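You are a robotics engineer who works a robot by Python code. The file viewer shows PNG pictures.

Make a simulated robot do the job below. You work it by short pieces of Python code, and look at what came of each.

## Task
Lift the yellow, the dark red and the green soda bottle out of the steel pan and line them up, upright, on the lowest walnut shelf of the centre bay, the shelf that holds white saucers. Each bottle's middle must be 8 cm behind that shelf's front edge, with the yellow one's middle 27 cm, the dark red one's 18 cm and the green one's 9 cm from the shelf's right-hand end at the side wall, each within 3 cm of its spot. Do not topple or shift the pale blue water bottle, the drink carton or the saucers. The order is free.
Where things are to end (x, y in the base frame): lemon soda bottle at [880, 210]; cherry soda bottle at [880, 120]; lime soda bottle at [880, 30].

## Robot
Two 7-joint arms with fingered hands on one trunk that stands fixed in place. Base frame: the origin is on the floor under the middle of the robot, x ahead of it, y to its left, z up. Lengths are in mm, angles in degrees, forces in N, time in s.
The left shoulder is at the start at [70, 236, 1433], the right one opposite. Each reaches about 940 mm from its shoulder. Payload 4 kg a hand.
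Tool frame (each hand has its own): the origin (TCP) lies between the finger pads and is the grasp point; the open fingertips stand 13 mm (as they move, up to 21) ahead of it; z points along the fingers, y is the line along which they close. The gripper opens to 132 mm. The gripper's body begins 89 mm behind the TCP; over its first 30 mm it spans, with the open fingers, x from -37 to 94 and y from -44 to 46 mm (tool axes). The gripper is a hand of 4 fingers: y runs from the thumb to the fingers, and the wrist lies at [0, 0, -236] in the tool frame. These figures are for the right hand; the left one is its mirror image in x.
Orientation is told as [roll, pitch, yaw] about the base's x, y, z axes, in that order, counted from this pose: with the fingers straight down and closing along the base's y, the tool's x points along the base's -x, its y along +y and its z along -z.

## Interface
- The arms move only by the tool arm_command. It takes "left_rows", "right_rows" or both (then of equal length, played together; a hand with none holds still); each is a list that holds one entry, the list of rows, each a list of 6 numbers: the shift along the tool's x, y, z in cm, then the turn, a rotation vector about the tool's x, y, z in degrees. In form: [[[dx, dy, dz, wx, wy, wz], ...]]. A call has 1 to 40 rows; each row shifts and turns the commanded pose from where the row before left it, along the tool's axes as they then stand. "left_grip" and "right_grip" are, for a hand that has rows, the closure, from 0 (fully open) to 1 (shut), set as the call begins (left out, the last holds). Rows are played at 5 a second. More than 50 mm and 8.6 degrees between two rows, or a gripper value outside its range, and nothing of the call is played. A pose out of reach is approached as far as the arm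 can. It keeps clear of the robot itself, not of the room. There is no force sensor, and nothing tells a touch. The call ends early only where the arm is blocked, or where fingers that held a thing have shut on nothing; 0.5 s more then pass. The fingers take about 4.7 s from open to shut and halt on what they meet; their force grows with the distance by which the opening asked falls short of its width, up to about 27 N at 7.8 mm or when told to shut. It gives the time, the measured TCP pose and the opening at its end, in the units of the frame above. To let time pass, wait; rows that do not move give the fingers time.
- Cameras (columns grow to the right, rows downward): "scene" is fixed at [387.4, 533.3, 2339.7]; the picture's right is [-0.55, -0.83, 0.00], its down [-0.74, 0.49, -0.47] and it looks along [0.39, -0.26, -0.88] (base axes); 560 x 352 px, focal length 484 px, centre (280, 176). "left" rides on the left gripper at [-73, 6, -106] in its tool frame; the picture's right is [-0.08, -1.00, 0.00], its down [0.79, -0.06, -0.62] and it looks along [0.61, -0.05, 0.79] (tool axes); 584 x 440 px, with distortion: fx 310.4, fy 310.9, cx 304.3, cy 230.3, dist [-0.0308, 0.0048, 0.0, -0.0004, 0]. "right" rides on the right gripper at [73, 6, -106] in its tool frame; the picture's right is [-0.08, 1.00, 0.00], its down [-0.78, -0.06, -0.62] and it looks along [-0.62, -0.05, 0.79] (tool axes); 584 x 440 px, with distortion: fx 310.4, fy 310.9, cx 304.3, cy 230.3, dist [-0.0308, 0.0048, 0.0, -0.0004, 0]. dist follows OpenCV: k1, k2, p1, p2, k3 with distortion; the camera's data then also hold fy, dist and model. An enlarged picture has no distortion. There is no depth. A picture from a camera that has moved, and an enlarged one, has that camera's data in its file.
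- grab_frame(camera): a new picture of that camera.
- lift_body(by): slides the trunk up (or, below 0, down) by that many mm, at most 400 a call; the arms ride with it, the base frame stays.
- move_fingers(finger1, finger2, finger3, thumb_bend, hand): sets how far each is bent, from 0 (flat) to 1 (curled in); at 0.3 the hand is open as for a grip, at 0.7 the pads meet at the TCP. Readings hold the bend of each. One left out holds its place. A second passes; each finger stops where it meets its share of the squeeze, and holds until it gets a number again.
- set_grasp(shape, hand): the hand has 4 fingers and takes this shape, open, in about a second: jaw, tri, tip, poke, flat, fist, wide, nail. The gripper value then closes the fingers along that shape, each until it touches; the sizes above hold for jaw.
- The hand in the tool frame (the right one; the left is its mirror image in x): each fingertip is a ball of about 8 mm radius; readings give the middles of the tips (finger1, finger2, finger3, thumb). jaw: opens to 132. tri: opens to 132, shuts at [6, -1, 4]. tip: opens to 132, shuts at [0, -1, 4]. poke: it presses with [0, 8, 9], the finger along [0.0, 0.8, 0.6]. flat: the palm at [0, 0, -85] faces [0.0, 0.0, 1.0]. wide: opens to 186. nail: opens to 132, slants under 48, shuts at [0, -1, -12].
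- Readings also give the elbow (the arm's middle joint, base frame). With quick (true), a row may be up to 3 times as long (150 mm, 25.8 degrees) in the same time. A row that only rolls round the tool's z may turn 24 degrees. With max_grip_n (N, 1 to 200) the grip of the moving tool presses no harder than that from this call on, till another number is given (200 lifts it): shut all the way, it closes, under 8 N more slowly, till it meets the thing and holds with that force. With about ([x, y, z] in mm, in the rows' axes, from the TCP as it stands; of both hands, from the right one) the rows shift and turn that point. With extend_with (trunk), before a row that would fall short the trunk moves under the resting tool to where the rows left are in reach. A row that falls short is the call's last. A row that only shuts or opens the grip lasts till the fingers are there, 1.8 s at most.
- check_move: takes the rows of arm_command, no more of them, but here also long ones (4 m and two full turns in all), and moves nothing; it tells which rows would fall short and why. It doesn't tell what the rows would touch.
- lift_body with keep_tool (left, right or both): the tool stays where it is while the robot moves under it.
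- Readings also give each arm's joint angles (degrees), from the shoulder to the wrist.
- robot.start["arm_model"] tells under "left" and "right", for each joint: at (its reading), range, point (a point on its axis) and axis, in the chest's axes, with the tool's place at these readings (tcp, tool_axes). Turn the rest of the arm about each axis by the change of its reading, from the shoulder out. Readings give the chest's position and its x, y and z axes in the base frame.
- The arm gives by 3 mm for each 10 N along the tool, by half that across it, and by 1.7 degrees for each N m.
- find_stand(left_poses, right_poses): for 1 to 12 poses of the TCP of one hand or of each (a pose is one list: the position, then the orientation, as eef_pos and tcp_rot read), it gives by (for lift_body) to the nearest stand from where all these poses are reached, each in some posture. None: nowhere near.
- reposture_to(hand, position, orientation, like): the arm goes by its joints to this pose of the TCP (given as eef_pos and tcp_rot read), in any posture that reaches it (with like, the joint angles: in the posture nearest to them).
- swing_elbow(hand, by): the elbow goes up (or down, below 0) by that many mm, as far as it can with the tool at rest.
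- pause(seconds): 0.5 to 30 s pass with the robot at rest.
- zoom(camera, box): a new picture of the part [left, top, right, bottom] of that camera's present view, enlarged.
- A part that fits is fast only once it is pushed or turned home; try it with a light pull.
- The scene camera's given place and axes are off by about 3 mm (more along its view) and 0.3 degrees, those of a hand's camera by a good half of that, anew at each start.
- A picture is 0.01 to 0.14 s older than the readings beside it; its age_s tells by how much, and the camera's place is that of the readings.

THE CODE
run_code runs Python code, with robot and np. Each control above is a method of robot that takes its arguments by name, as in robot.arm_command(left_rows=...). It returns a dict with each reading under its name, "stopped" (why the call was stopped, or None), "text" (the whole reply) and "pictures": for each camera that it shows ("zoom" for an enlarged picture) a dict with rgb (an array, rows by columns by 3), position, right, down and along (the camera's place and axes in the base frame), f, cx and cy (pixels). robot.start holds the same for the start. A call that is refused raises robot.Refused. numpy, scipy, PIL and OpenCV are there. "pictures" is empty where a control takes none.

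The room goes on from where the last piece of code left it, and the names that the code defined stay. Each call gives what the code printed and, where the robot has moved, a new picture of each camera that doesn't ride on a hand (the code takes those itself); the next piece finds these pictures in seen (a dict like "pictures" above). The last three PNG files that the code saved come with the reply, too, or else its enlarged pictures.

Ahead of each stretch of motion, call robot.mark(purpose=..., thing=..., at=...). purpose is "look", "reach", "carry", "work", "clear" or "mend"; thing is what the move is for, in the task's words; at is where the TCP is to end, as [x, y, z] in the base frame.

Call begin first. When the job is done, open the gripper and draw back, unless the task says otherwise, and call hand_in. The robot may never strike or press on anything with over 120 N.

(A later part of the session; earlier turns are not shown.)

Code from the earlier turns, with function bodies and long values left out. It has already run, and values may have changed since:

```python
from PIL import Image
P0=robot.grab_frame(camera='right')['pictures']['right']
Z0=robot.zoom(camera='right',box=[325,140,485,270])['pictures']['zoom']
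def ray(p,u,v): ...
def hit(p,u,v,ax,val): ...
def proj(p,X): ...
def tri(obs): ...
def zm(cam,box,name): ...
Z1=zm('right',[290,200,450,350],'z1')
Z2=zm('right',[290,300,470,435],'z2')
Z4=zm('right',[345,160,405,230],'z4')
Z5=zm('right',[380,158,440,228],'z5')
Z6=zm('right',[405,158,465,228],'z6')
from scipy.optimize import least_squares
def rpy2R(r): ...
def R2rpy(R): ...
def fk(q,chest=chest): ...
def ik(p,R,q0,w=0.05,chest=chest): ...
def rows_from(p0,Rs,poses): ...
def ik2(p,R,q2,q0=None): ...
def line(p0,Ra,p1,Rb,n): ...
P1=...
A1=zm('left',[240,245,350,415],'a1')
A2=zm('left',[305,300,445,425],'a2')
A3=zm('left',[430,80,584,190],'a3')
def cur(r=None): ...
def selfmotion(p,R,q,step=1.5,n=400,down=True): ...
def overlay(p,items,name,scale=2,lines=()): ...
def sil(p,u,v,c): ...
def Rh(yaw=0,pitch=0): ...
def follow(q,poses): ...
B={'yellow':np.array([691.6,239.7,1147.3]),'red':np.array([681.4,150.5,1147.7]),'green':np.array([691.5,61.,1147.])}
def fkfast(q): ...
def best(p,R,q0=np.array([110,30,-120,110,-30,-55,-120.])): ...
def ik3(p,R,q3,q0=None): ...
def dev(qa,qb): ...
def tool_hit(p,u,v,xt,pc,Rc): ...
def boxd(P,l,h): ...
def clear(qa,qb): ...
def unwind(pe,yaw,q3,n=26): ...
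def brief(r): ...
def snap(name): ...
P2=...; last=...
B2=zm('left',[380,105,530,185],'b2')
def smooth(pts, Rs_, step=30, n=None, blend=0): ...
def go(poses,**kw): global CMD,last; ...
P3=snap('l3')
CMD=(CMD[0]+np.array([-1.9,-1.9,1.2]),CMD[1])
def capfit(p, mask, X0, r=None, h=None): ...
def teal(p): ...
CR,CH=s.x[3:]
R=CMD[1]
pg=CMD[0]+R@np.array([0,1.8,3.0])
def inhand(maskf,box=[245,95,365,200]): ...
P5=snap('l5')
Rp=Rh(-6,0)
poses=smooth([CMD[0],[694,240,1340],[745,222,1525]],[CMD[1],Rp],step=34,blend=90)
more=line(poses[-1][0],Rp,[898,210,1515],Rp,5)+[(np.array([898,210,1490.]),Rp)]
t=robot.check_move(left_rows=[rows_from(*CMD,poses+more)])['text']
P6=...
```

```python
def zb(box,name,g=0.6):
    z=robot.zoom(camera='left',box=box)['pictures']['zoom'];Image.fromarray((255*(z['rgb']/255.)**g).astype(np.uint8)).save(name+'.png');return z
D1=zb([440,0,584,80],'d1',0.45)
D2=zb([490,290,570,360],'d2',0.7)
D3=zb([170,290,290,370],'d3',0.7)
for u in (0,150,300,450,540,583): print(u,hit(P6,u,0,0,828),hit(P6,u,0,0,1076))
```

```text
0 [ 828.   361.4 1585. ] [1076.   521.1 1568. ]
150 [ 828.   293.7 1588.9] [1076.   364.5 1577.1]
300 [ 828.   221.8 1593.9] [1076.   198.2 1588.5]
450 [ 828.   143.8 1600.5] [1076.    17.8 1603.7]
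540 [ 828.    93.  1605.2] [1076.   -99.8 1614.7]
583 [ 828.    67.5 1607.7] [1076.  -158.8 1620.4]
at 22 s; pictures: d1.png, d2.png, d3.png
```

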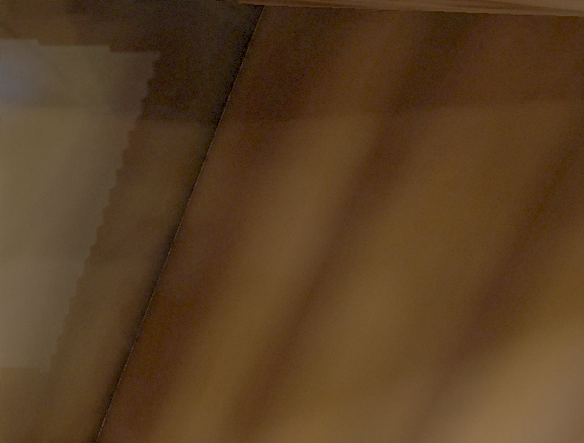

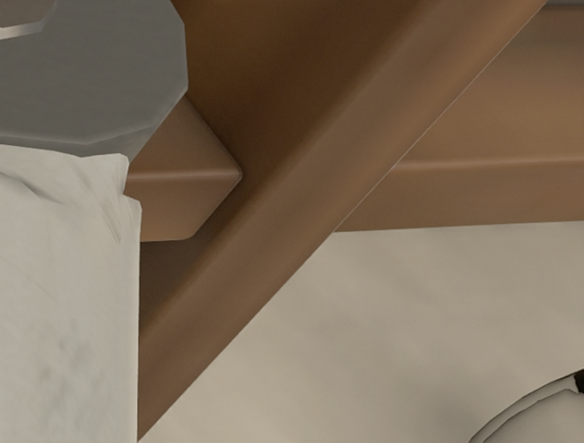

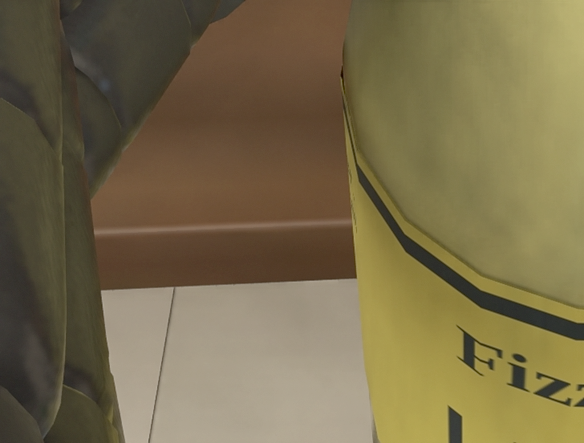

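```python
print('upper underside',hit(D1,263,6,1,-58),hit(D1,580,15,1,-58))
print('corner top',tri([(Z2,127,70),(A3,368,282),(D2,242,176)]),tri([(A3,368,282),(D2,242,176)]))
print('corner bot',tri([(Z2,126,44),(A3,337,337),(D2,190,239)]),tri([(A3,337,337),(D2,190,239)]))
def edge(obs):
    A=[];b=[]
    for p,u,v in obs:
        o,d=ray(p,u,v);n=np.array([-d[2],d[0]]);n/=np.linalg.norm(n);A.append(n);b.append(n@o[[0,2]])
    A=np.array(A);x=np.linalg.lstsq(A,np.array(b),rcond=None)[0];return x,A@x-b
print('edge top',edge([(Z2,515,53),(A3,5,254),(D3,230,226),(P1,300,133.5)]))
print('edge bot',edge([(Z2,515,27),(A3,5,314),(D3,230,285),(P1,300,150)]))
print([hit(D3,u,v,2,1318) for u,v in ((100,232),(350,220))],hit(P6,10,338,2,1318))
print('back corner',tri([(Z2,141,256),(A3,78,73),(P6,431,196)]))
L=[([830,-58,1318],[830,600,1318]),([830,-58,1298],[830,600,1298]),([830,-58,1318],[1078,-58,1318]),([1078,-58,1318],[1078,600,1318])]
sa=[(945,395,1345,75),(945,395,1318,40),(895,211,1318,32),(895,121,1318,32),(895,31,1318,32)]
overlay(P1,sa,'o1',lines=L);overlay(P6,sa,'o2',lines=L);overlay(P0,sa,'o3',lines=L)
```

```text
upper underside [1085.1  -58.  1612.6] [ 964.2  -58.  1613.2]
corner top (array([ 826. ,  -57.6, 1319.9]), [2.229346713535979, 1.6486033257226687, 0.9860007627160945]) (array([ 826. ,  -58.4, 1318.4]), [0.6747118858529195, 0.6747118858529103])
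corner bot (array([ 825.2,  -57.1, 1300. ]), [1.5009299448798223, 1.4779115680112163, 0.8316520595386174]) (array([ 825.7,  -58.3, 1298.6]), [0.8149575013159234, 0.8149575013161219])
edge top (array([ 830.4, 1317.1]), array([-2.8,  0.2,  1.2,  1.5]))
edge bot (array([ 828.9, 1297.1]), array([-2.8,  0.4,  1.1,  1.4]))
[array([ 828.2,  313.5, 1318. ]), array([ 828.4,  262.5, 1318. ])] [ 828.6  480.8 1318. ]
back corner (array([1079.6,  -54.8, 1323.5]), [2.533833864053593, 3.722654792662112, 2.037586107403022])
at 22 s; pictures: o1.png, o2.png, o3.png
```

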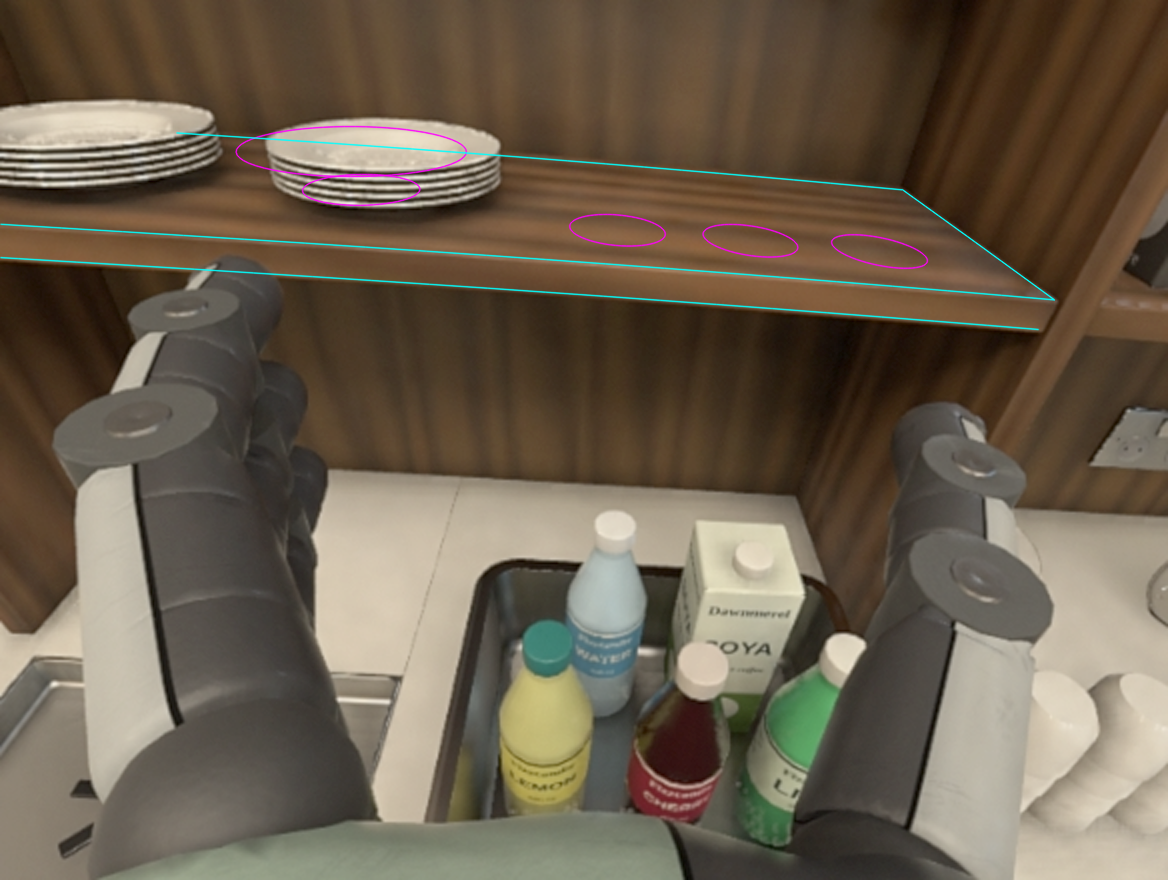

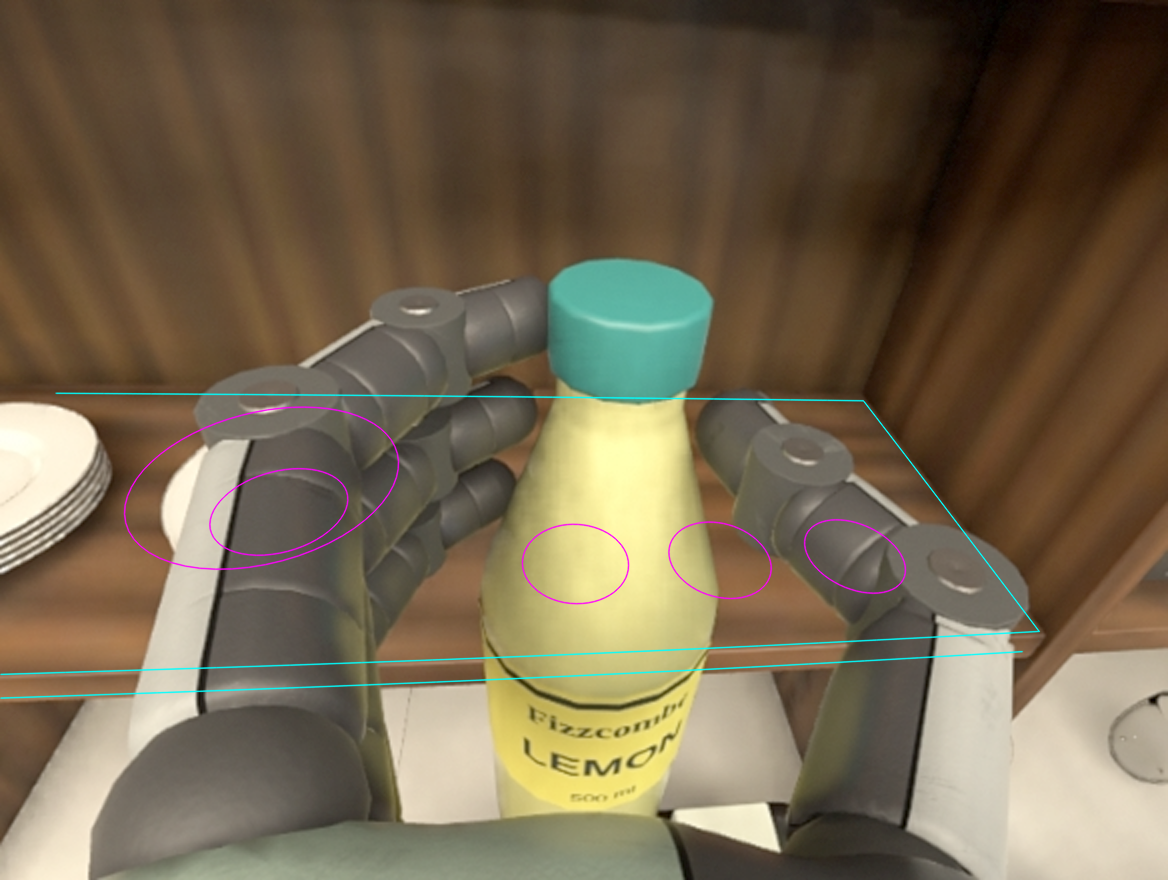

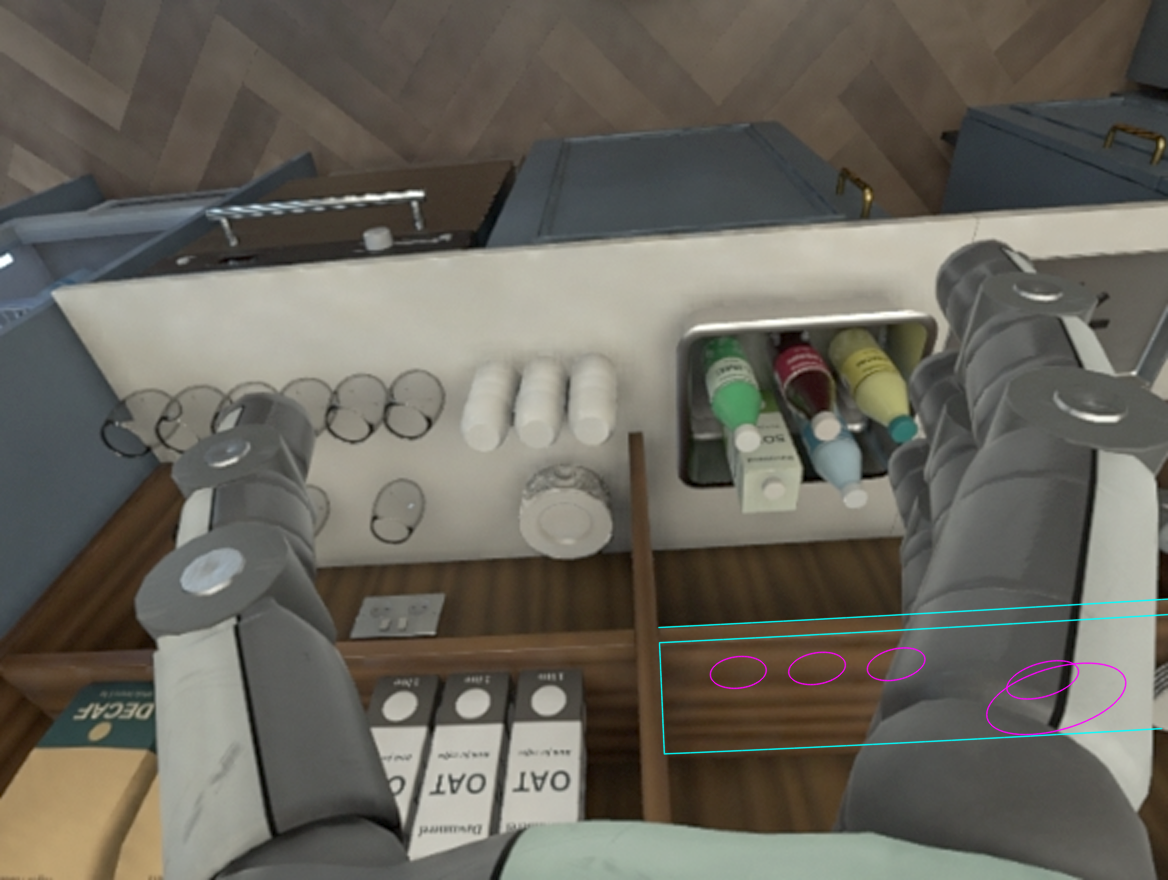

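```python
print('counter back edge',edge([(Z1,400,207),(P1,250,239.5),(P2,240,163),(P2,50,170),(P3,50,174),(P5,50,204)]))
# seam in the counter top: a line along x, gives y and z
def seam(obs):
    A=[];b=[]
    for p,u,v in obs:
        o,d=ray(p,u,v);n=np.array([-d[2],d[1]]);n/=np.linalg.norm(n);A.append(n);b.append(n@o[[1,2]])
    A=np.array(A);x=np.linalg.lstsq(A,np.array(b),rcond=None)[0];return x,A@x-b
print('seam',seam([(Z0,429,432),(A1,120,2),(A1,49,240),(D3,174,289),(D3,149,440)]))
for H in (203,):
    pr=[(-H+6,32.3),(-H,28)]
    it2=[(B[k][0],B[k][1],1147+dz,r) for k in ('yellow','red','green','blue') for dz,r in pr]
    overlay(A2,it2,'o1');overlay(Z6,it2,'o2');overlay(P3,it2,'o3')
```

```text
counter back edge (array([1090.9,  929.5]), array([-1.3,  1. , -0.8,  1.2, -1.6,  1.4]))
seam (array([372. , 948.4]), array([ 0.1,  0.6, -0.9,  0.3, -0.1]))
at 22 s; pictures: o1.png, o2.png, o3.png
```

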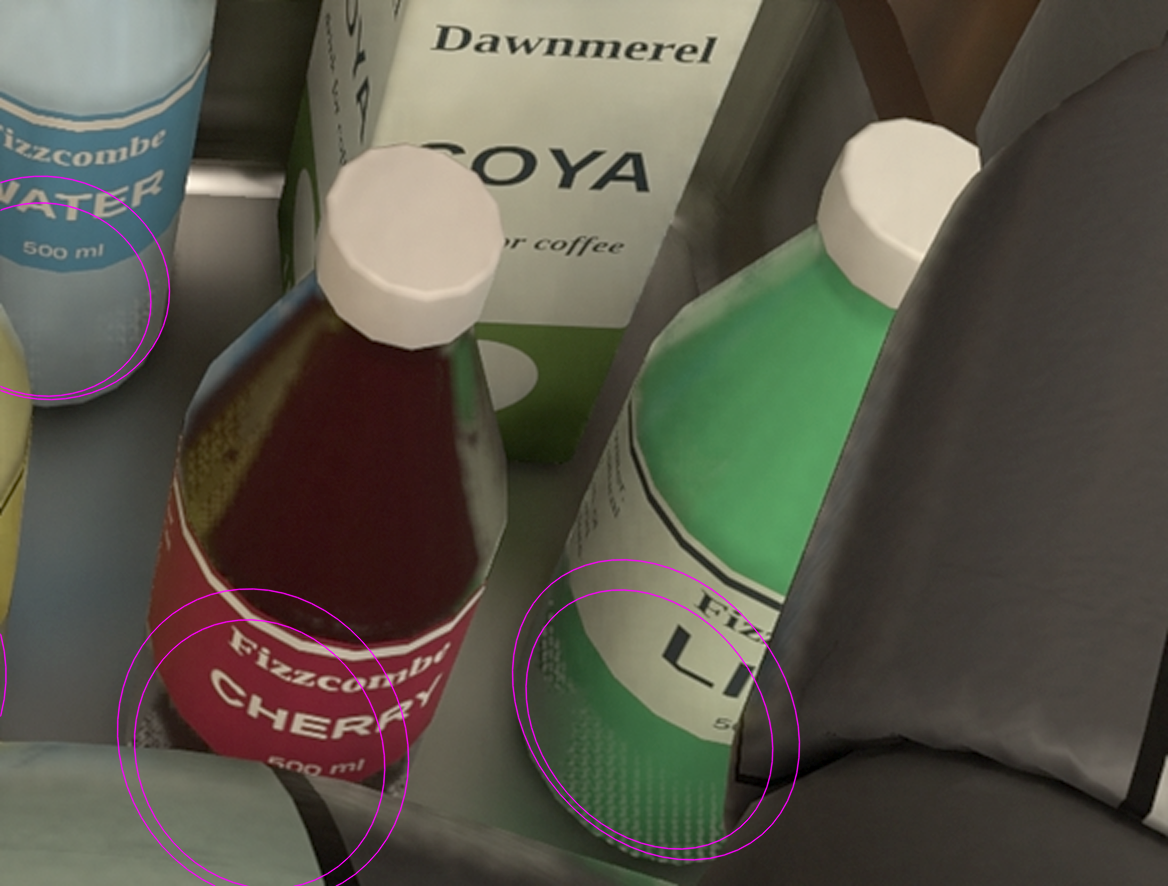

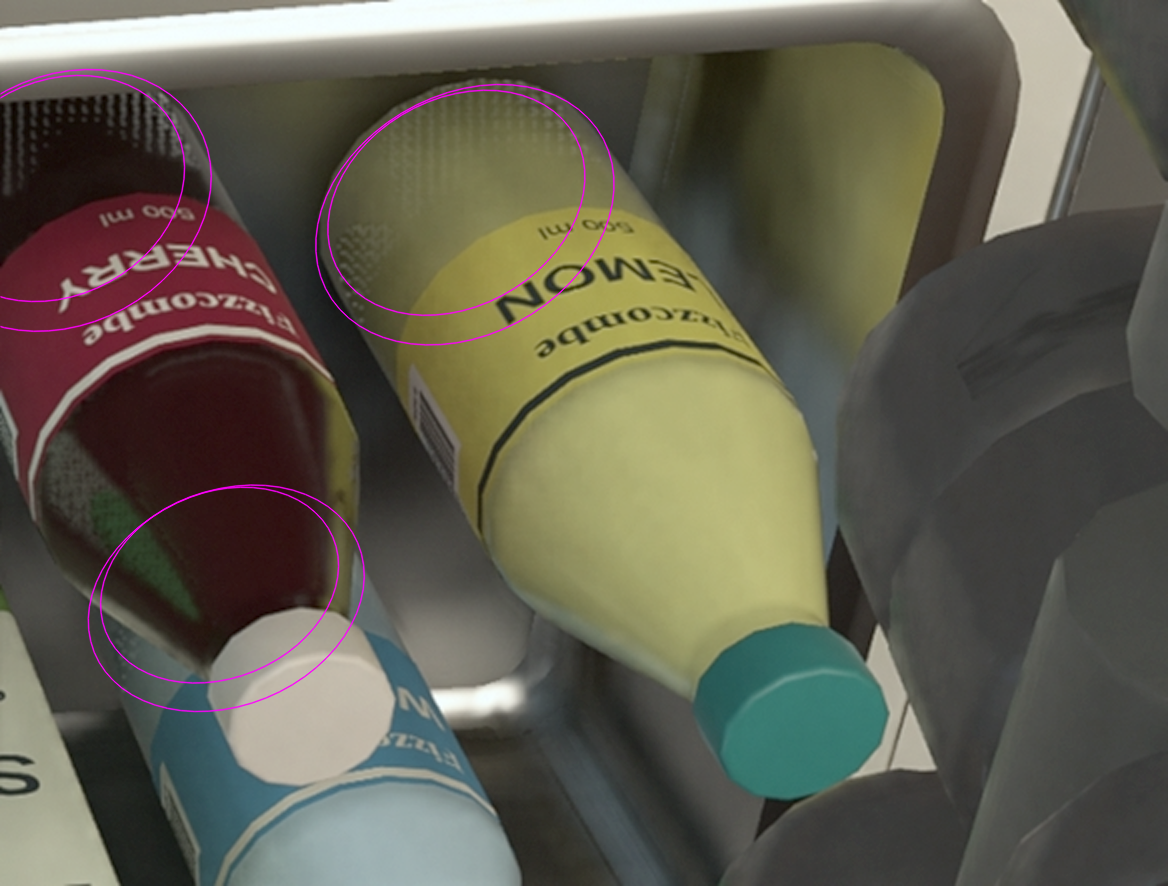

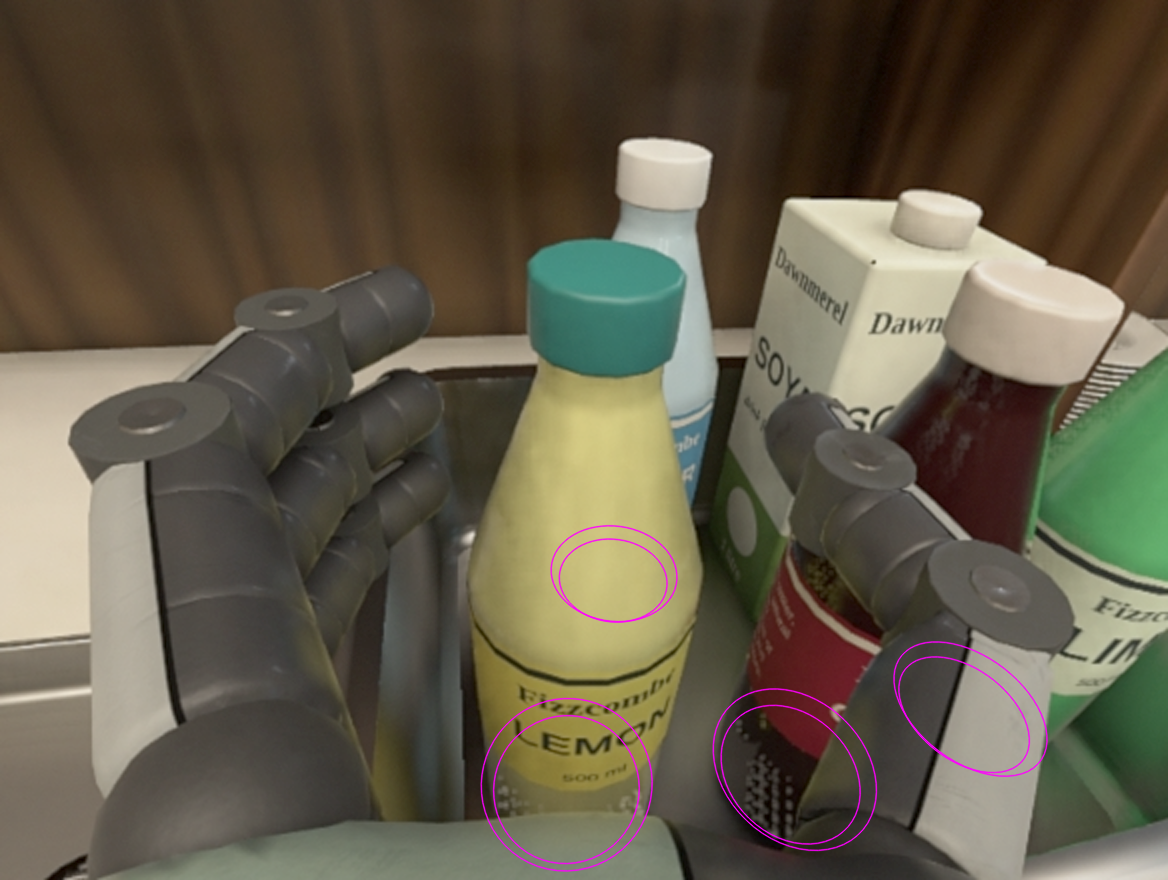

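```python
cr=tri([(Z0,174,321),(A1,570,136),(B2,254,184),(P5,498,199)]);cl=tri([(Z0,275,320),(A1,440,127),(B2,25,184),(P5,422,201)]);cb=tri([(A1,428,41),(P3,394,100),(P5,385,160)])
print(cr,cl,cb)
print(hit(A2,270,231,0,cr[0][0]),hit(P3,365,287,1,cl[0][1]),hit(P3,375,306,1,cl[0][1]),hit(Z5,120,232,0,cl[0][0]),hit(Z4,345,219,0,cl[0][0]))
```

```text
(array([ 758.5,   63.1, 1119.4]), [2.5264104446049105, 0.8004692130531101, 2.0168894177155163, 1.779167480237736]) (array([ 757.1,  135.4, 1122.9]), [0.38390759969520993, 0.6009971538634481, 0.784183558640483, 0.6765910434277704]) (array([ 822.3,  135.7, 1124.1]), [0.9873247082367766, 0.6094963392727135, 1.4464919601432091])
[758.5  70.5 929.2] [786.8 135.4 940.8] [759.5 135.4 942.9] [757.1 128.5 934.8] [757.1 129.8 935.1]
at 22 s; pictures: none, as the robot has not moved
```

```python
poses=smooth([CMD[0],[893,213,1519],[893,213,1498]],[Rp,Rp],step=20,blend=16)
go(poses);P7=snap('l7');z,X=inhand(teal)
```

```text
stopped None
time 24.7
left_eef_pos [890.5, 212.7, 1505.4]
left_width 36.2
left_bend [0.64, 0.61, 0.58, 0.57]
left_fingertips [[-23.2, 17.8, 4.9], [-0.4, 23.4, 5.3], [22.9, 28.0, 4.9], [-0.1, -30.1, 3.0]]
left_joint angles [57.2, 3.8, -1.8, 78.4, -11.3, -43.9, 101.6]
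left_elbow [376.9, 255.7, 1272.0]
chest position [3.7, -1.1, 1433.5]
axes [[0.01, -0.001, -1.0], [0.105, 0.995, -0.0], [0.994, -0.105, 0.01]]
cmd [ 893.  213. 1498.]
cap [ 886.6  211.1 1535.4] tool [-30.   -2.   -3.4] 1.39781195485599
at 25 s; pictures: scene, l7.png
```

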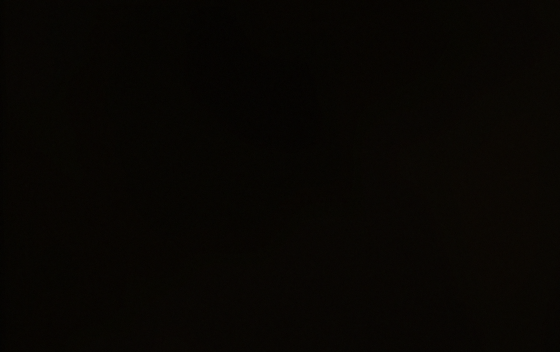

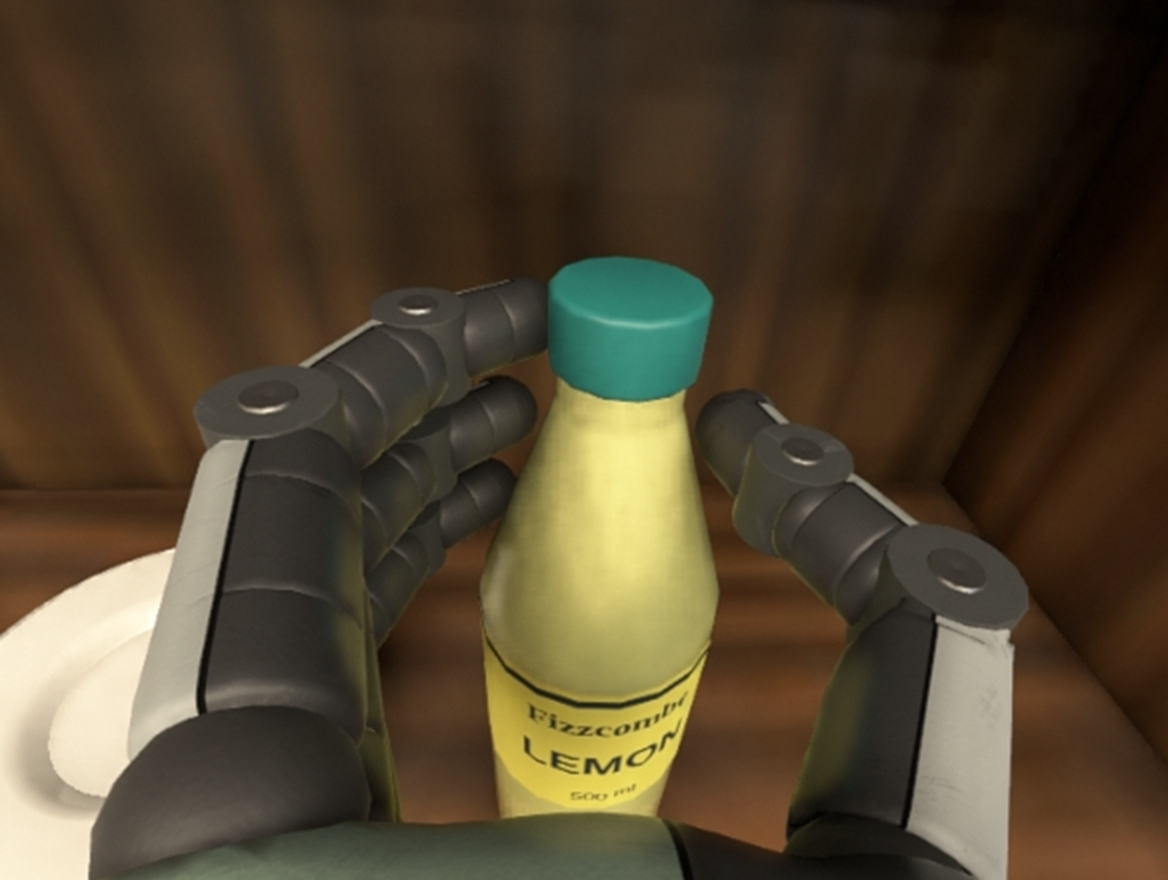

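```python
r=robot.grab_frame(camera='left');print(r.get('left_eef_pos'),r['pictures']['left']['position'],P7['position'])
if abs(r['pictures']['left']['position'][2]-P7['position'][2])<1.5 and P7['position'][2]>1575:
    robot.mark(purpose='clear',thing='yellow soda bottle',at=[770,222,1505])
    p=CMD[0]+[-1,0,5.5]
    go([(p,Rp)]*8,left_grip=0.45);P8=snap('l8');z,X=inhand(teal)
```

```text
None [ 782.6  229.4 1577. ] [ 782.6  229.4 1577. ]
stopped None
time 26.4
left_eef_pos [892.8, 213.2, 1504.0]
left_width 73.0
left_bend [0.48, 0.48, 0.48, 0.48]
left_fingertips [[-22.5, 44.2, 6.6], [-0.1, 44.2, 5.7], [23.2, 45.2, 5.2], [0.4, -47.0, 3.4]]
left_joint angles [57.5, 3.7, -1.7, 78.4, -11.6, -44.6, 101.7]
left_elbow [379.8, 257.2, 1274.7]
chest position [5.1, -1.1, 1433.6]
axes [[-0.0, -0.0, -1.0], [0.103, 0.995, -0.0], [0.995, -0.103, -0.0]]
cmd [ 892.   213.  1503.5]
cap [ 891.9  212.3 1534.1] tool [-30.1  -1.   -0.8] 1.2195873501058467
at 26 s; pictures: scene, l8.png
```

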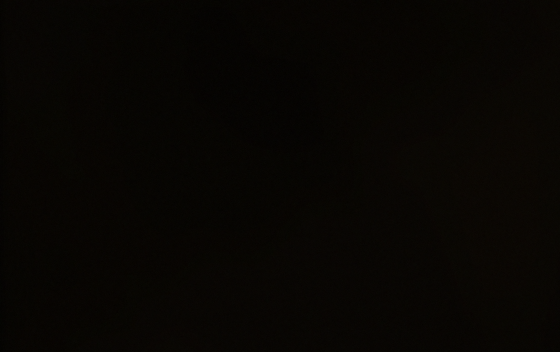

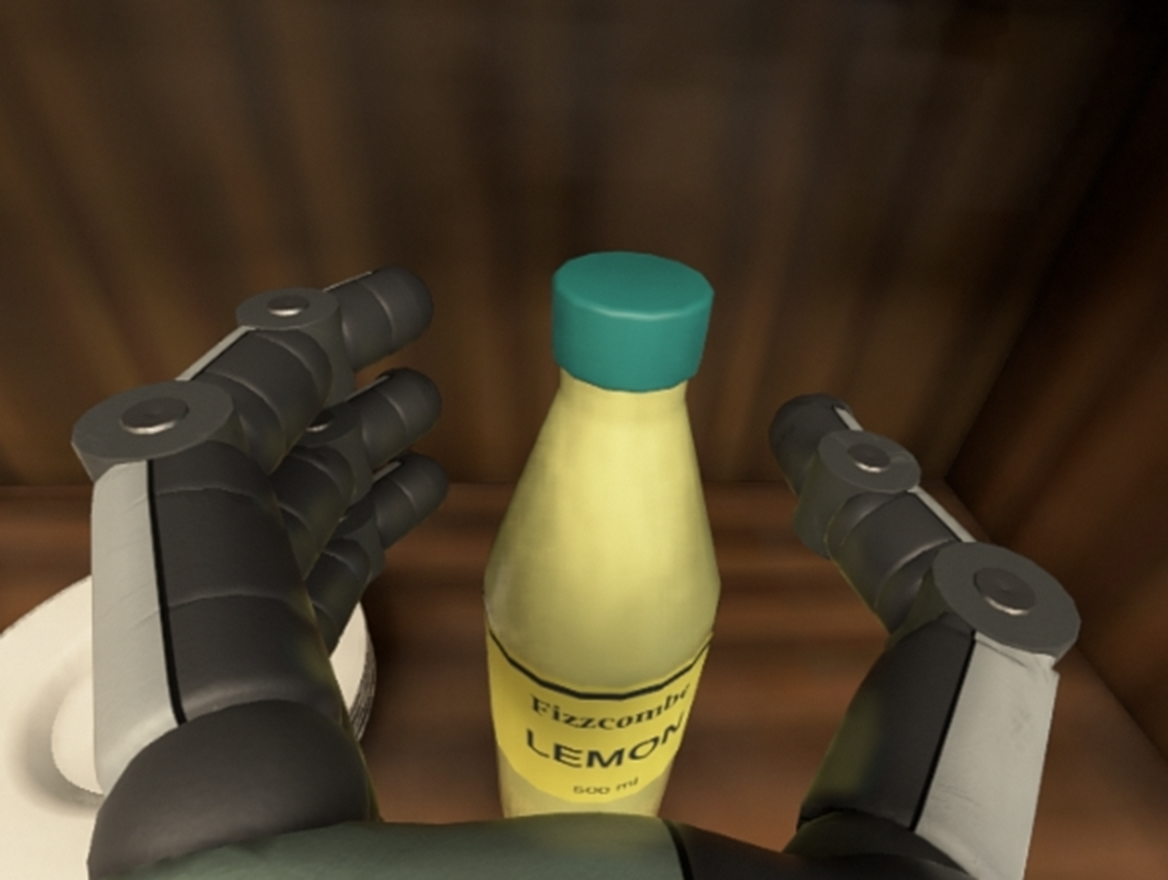

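```python
print('red in P5',2*proj(P5,B['red']),'green',2*proj(P5,B['green']))
Rg=Rh(-12,0);a=Rg[:,2]
def grasp_pose(b): return np.array([B[b][0],B[b][1],1116.5])-2.0*a+1.5*Rg[:,1]
g=grasp_pose('red')
back=CMD[0]-140*CMD[1][:,2]
poses=smooth([CMD[0],back,g-85*a,g],[CMD[1],Rg],step=32,blend=[60,40])
t=robot.check_move(left_rows=[rows_from(*CMD,poses)])['text'];print(len(poses),t)
print(np.array([p for p,_ in poses]))
if t.startswith('every'):
    robot.mark(purpose='reach',thing='dark red soda bottle',at=[float(v) for v in g])
    go(poses);P9=snap('l9')
    overlay(P9,[(*B['red'][:2],1147+dz,r) for dz,r in ((0,14.1),(-15,14.1),(-85,31))],'l9')
```

```text
red in P5 [[971.3 493.4]] green [[1204.5  445.5]]
26 every row is in reach
left fingertips at the last pose, as now bent (base frame): [[695.0, 195.0, 1139.0], [695.0, 195.0, 1116.0], [695.0, 196.0, 1093.0], [674.0, 106.0, 1116.0]]
[[ 889.2  213.3 1503.5]
 [ 881.6  214.1 1503.5]
 [ 869.2  215.4 1503.5]
 [ 852.2  217.2 1503.5]
 [ 830.4  219.5 1503.5]
 [ 803.8  222.2 1503.2]
 [ 773.9  224.  1496.1]
 [ 748.9  223.2 1478.3]
 [ 732.3  220.  1452.5]
 [ 720.7  215.8 1424. ]
 [ 709.2  211.5 1395.6]
 [ 697.8  207.3 1367.1]
 [ 686.3  203.  1338.7]
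 [ 674.8  198.7 1310.2]
 [ 663.3  194.5 1281.7]
 [ 651.9  190.2 1253.3]
 [ 640.4  186.  1224.8]
 [ 628.9  181.7 1196.4]
 [ 617.4  177.5 1167.9]
 [ 607.6  172.8 1139. ]
 [ 619.6  165.5 1118.8]
 [ 640.7  160.5 1116.5]
 [ 657.5  156.9 1116.5]
 [ 669.6  154.3 1116.5]
 [ 677.   152.7 1116.5]
 [ 679.8  152.1 1116.5]]
stopped None
time 31.9
left_eef_pos [681.3, 154.7, 1116.0]
left_width 73.0
left_bend [0.48, 0.48, 0.48, 0.48]
left_fingertips [[-22.5, 44.2, 6.6], [-0.1, 44.2, 5.7], [23.2, 45.2, 5.2], [0.4, -47.0, 3.4]]
left_joint angles [-1.7, -4.8, 1.6, 101.6, -13.7, -10.6, 87.8]
left_elbow [91.7, 207.6, 1085.9]
chest position [3.3, 0.0, 1434.6]
axes [[-0.002, -0.001, -1.0], [0.204, 0.979, -0.001], [0.979, -0.204, -0.001]]
cmd [ 679.8  152.1 1116.5]
at 32 s; pictures: scene, l9.png
```

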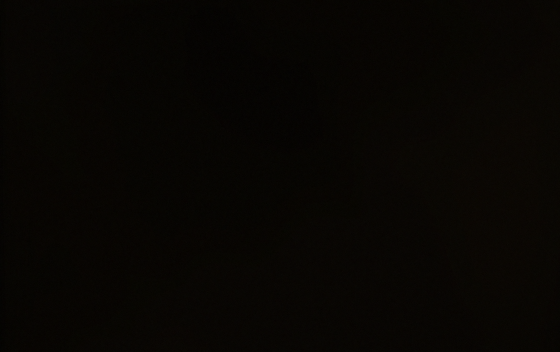

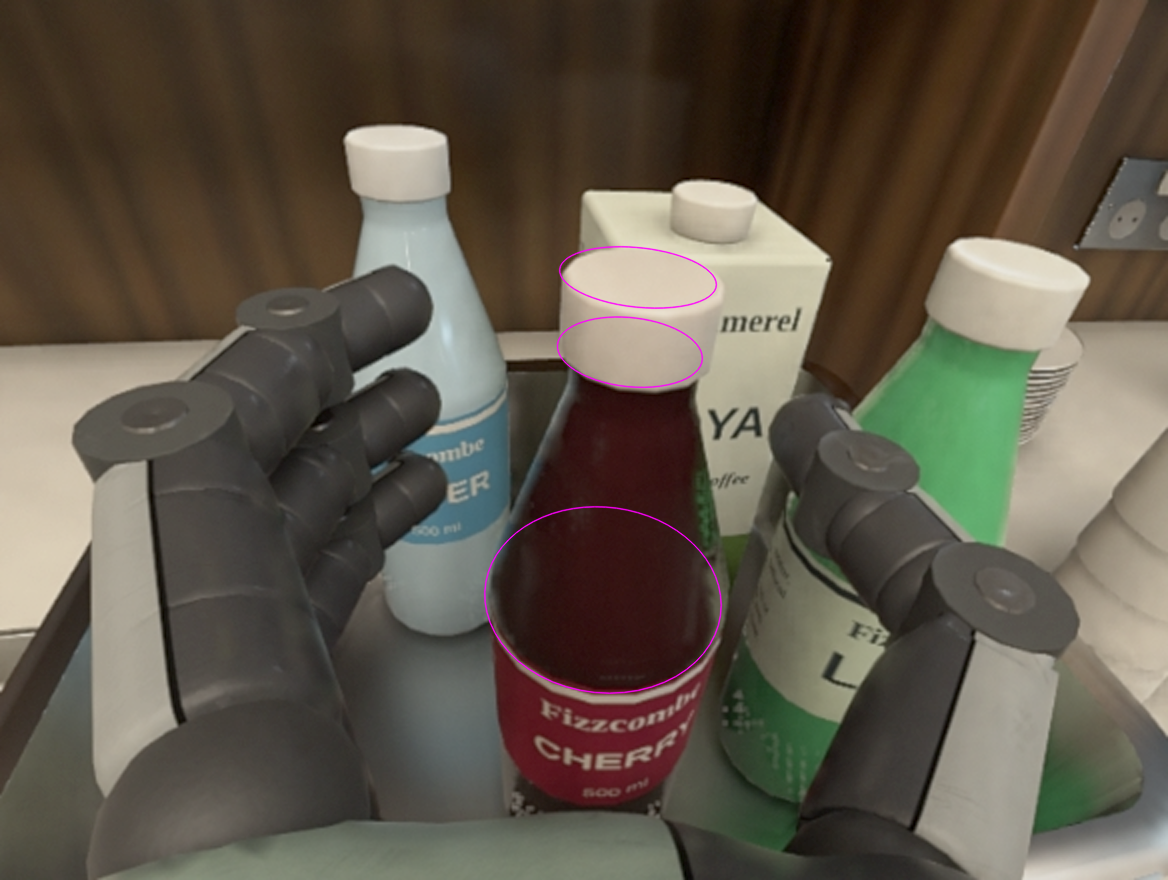

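```python
pg=CMD[0]+Rg@np.array([0,-2.5,-1.0])
go([(pg,Rg)]*9,left_grip=1.0,max_grip_n=24);P10=snap('l10')
```

```text
stopped None
time 34.8
left_eef_pos [679.8, 152.7, 1115.7]
left_width 37.3
left_bend [0.63, 0.6, 0.57, 0.58]
left_fingertips [[-23.0, 19.3, 5.2], [0.6, 24.2, 5.0], [23.0, 29.7, 4.7], [0.3, -29.2, 3.0]]
left_joint angles [-2.1, -5.0, 1.4, 101.8, -13.6, -10.4, 87.5]
left_elbow [87.7, 205.4, 1088.1]
chest position [3.1, -0.2, 1434.6]
axes [[-0.001, -0.001, -1.0], [0.203, 0.979, -0.001], [0.979, -0.203, -0.001]]
cmd [ 678.3  149.9 1116.5]
at 35 s; pictures: scene, l10.png
```

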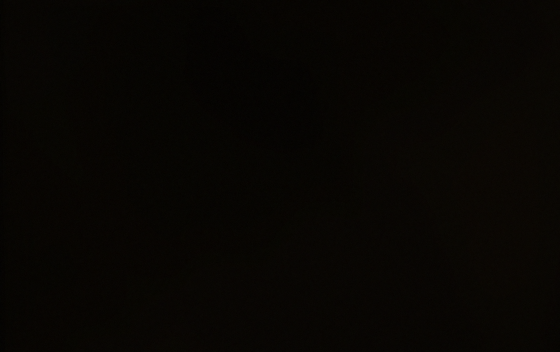

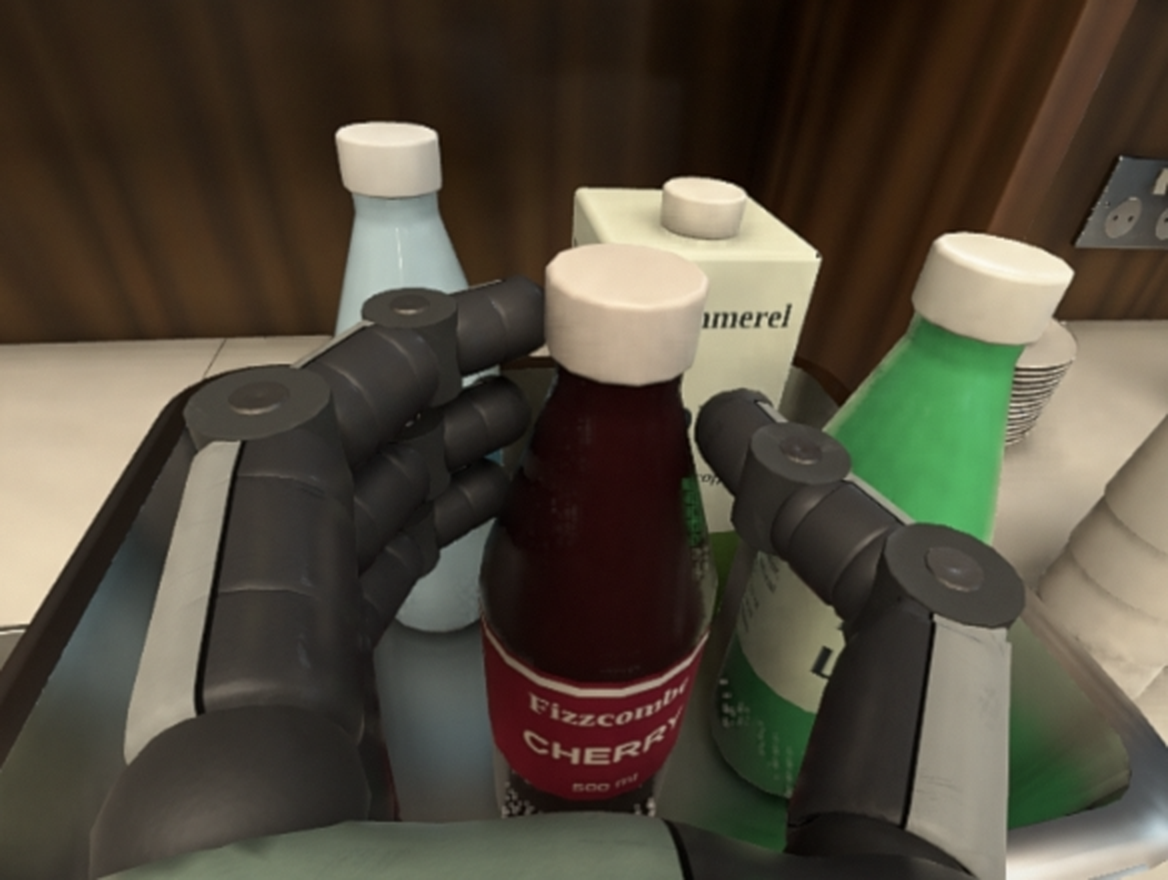

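```python
Rp=Rh(-2,0);p=CMD[0]
poses=smooth([p,[p[0],p[1],1370],[750,128,1530]],[CMD[1],Rp],step=30,blend=80)
more=line(poses[-1][0],Rp,[893,122,1522],Rp,5)+[(np.array([893,122,1502.]),Rp)]
t=robot.check_move(left_rows=[rows_from(*CMD,poses+more)])['text'];print(len(poses),t)
if t.startswith('every'):
    robot.mark(purpose='carry',thing='dark red soda bottle',at=[892,122,1502])
    go(poses);P11=snap('l11')
    overlay(P11,[(892,212.3,1534+dz,r) for dz,r in ((0,14.1),(-15,14.1),(-85,31))],'l11',lines=L)
```

```text
20 every row is in reach
left fingertips at the last pose, as now bent (base frame): [[899.0, 143.0, 1525.0], [899.0, 147.0, 1502.0], [899.0, 152.0, 1479.0], [896.0, 94.0, 1502.0]]
stopped None
time 39.9
left_eef_pos [752.3, 128.4, 1530.6]
left_width 37.3
left_bend [0.63, 0.6, 0.57, 0.58]
left_fingertips [[-23.5, 19.3, 4.7], [0.6, 24.2, 5.0], [23.0, 29.7, 4.7], [0.3, -29.2, 3.0]]
left_joint angles [48.8, -5.0, -18.7, 107.6, 34.4, -64.5, 69.4]
left_elbow [348.5, 193.9, 1230.9]
chest position [5.5, -0.3, 1433.3]
axes [[-0.005, 0.002, -1.0], [0.03, 1.0, 0.002], [1.0, -0.03, -0.005]]
cmd [ 750.  128. 1530.]
at 40 s; pictures: scene, l11.png
```

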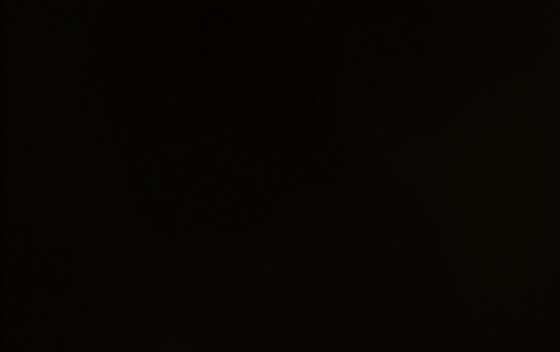

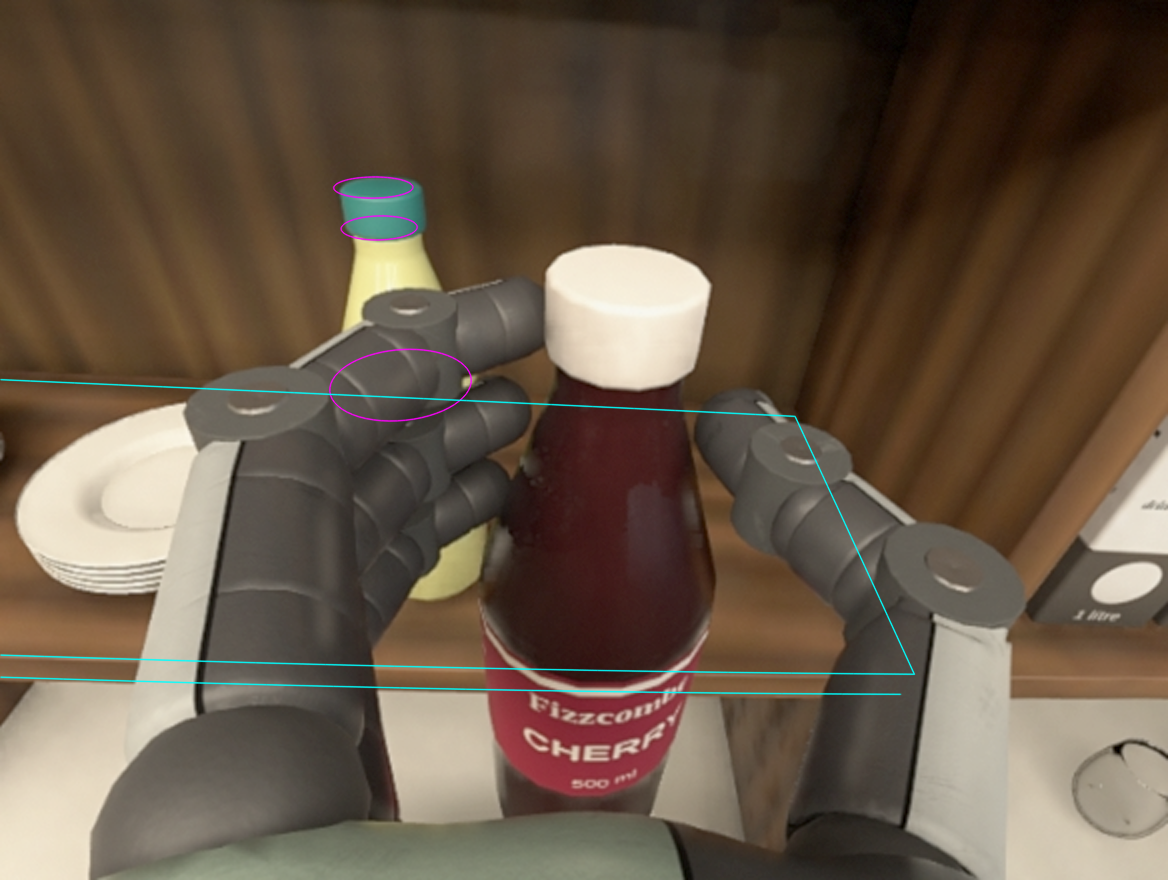

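```python
poses=smooth([CMD[0],[892,122,1523],[892,122,1500.5]],[Rp,Rp],step=20,blend=16)
go(poses);P12=snap('l12')
```

```text
stopped None
time 42.5
left_eef_pos [889.2, 122.0, 1502.4]
left_width 37.2
left_bend [0.63, 0.61, 0.57, 0.58]
left_fingertips [[-23.5, 19.3, 4.7], [0.6, 24.2, 5.0], [23.0, 29.7, 4.7], [-0.4, -29.8, 3.2]]
left_joint angles [57.5, -11.7, -4.9, 76.3, 14.5, -42.6, 77.9]
left_elbow [373.7, 165.0, 1279.7]
chest position [4.0, -0.4, 1433.4]
axes [[0.007, -0.001, -1.0], [0.03, 1.0, -0.001], [1.0, -0.03, 0.007]]
cmd [ 892.   122.  1500.5]
at 43 s; pictures: scene, l12.png
```

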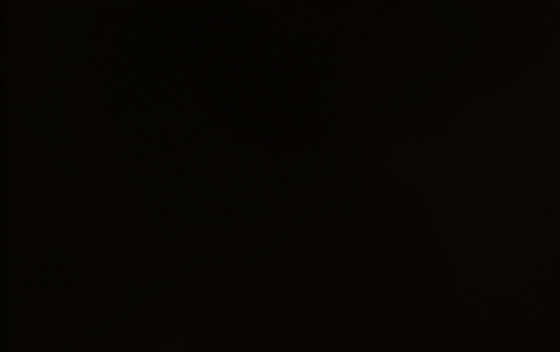

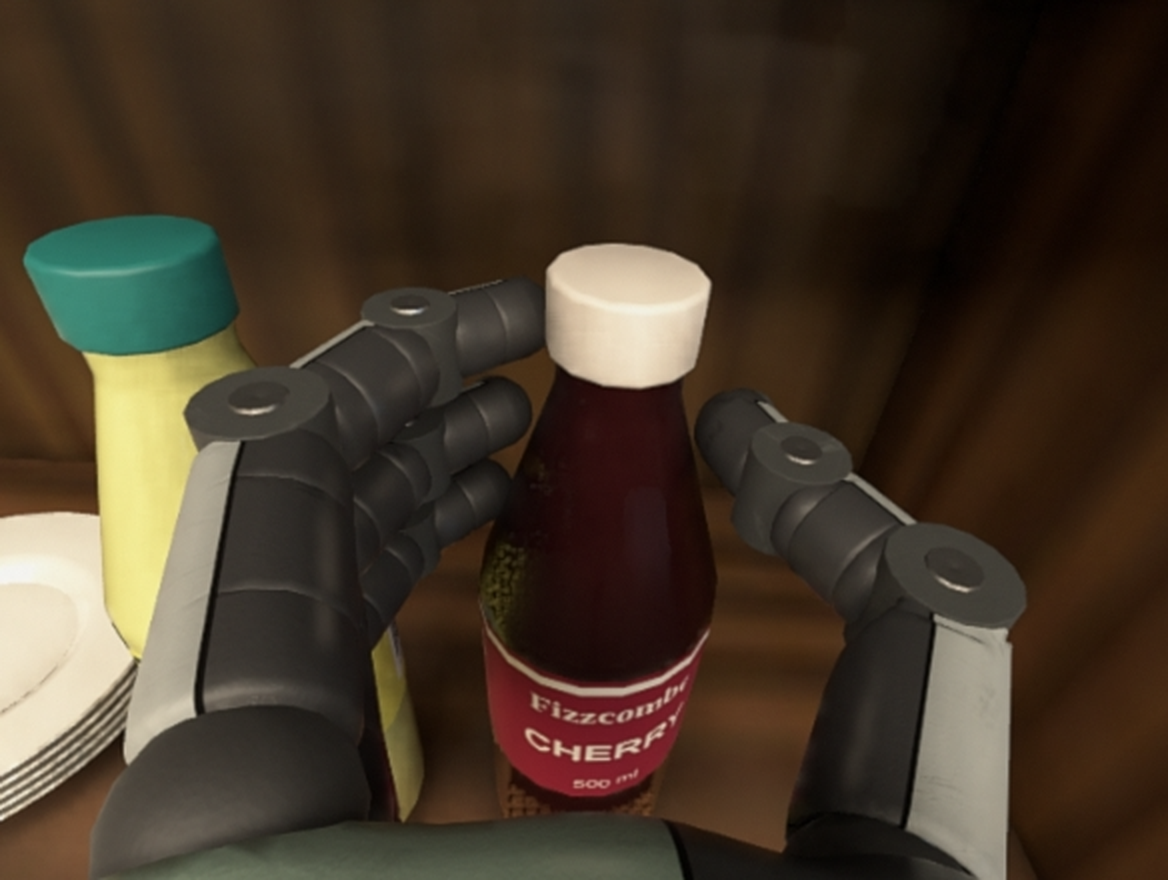

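```python
robot.mark(purpose='clear',thing='dark red soda bottle',at=[752,127,1502])
go([(CMD[0]+[-1,0,1.5],Rp)]*6,left_grip=0.52);P13=snap('l13')
print(hit(P13,314,137,2,1534),hit(P13,61,121,2,1534))
```

```text
stopped None
time 44.0
left_eef_pos [889.3, 124.4, 1500.4]
left_width 64.2
left_bend [0.51, 0.51, 0.5, 0.5]
left_fingertips [[-22.9, 39.0, 5.0], [0.5, 39.0, 4.8], [23.0, 40.3, 4.2], [0.2, -41.6, 3.6]]
left_joint angles [57.4, -11.6, -4.8, 76.5, 14.6, -43.0, 77.8]
left_elbow [374.0, 161.4, 1278.2]
chest position [4.8, -0.9, 1433.8]
axes [[0.0, 0.0, -1.0], [0.028, 1.0, 0.0], [1.0, -0.028, 0.0]]
cmd [ 891.  122. 1502.]
[ 885.6  123.6 1534. ] [ 887.   208.1 1534. ]
at 44 s; pictures: scene, l13.png
```

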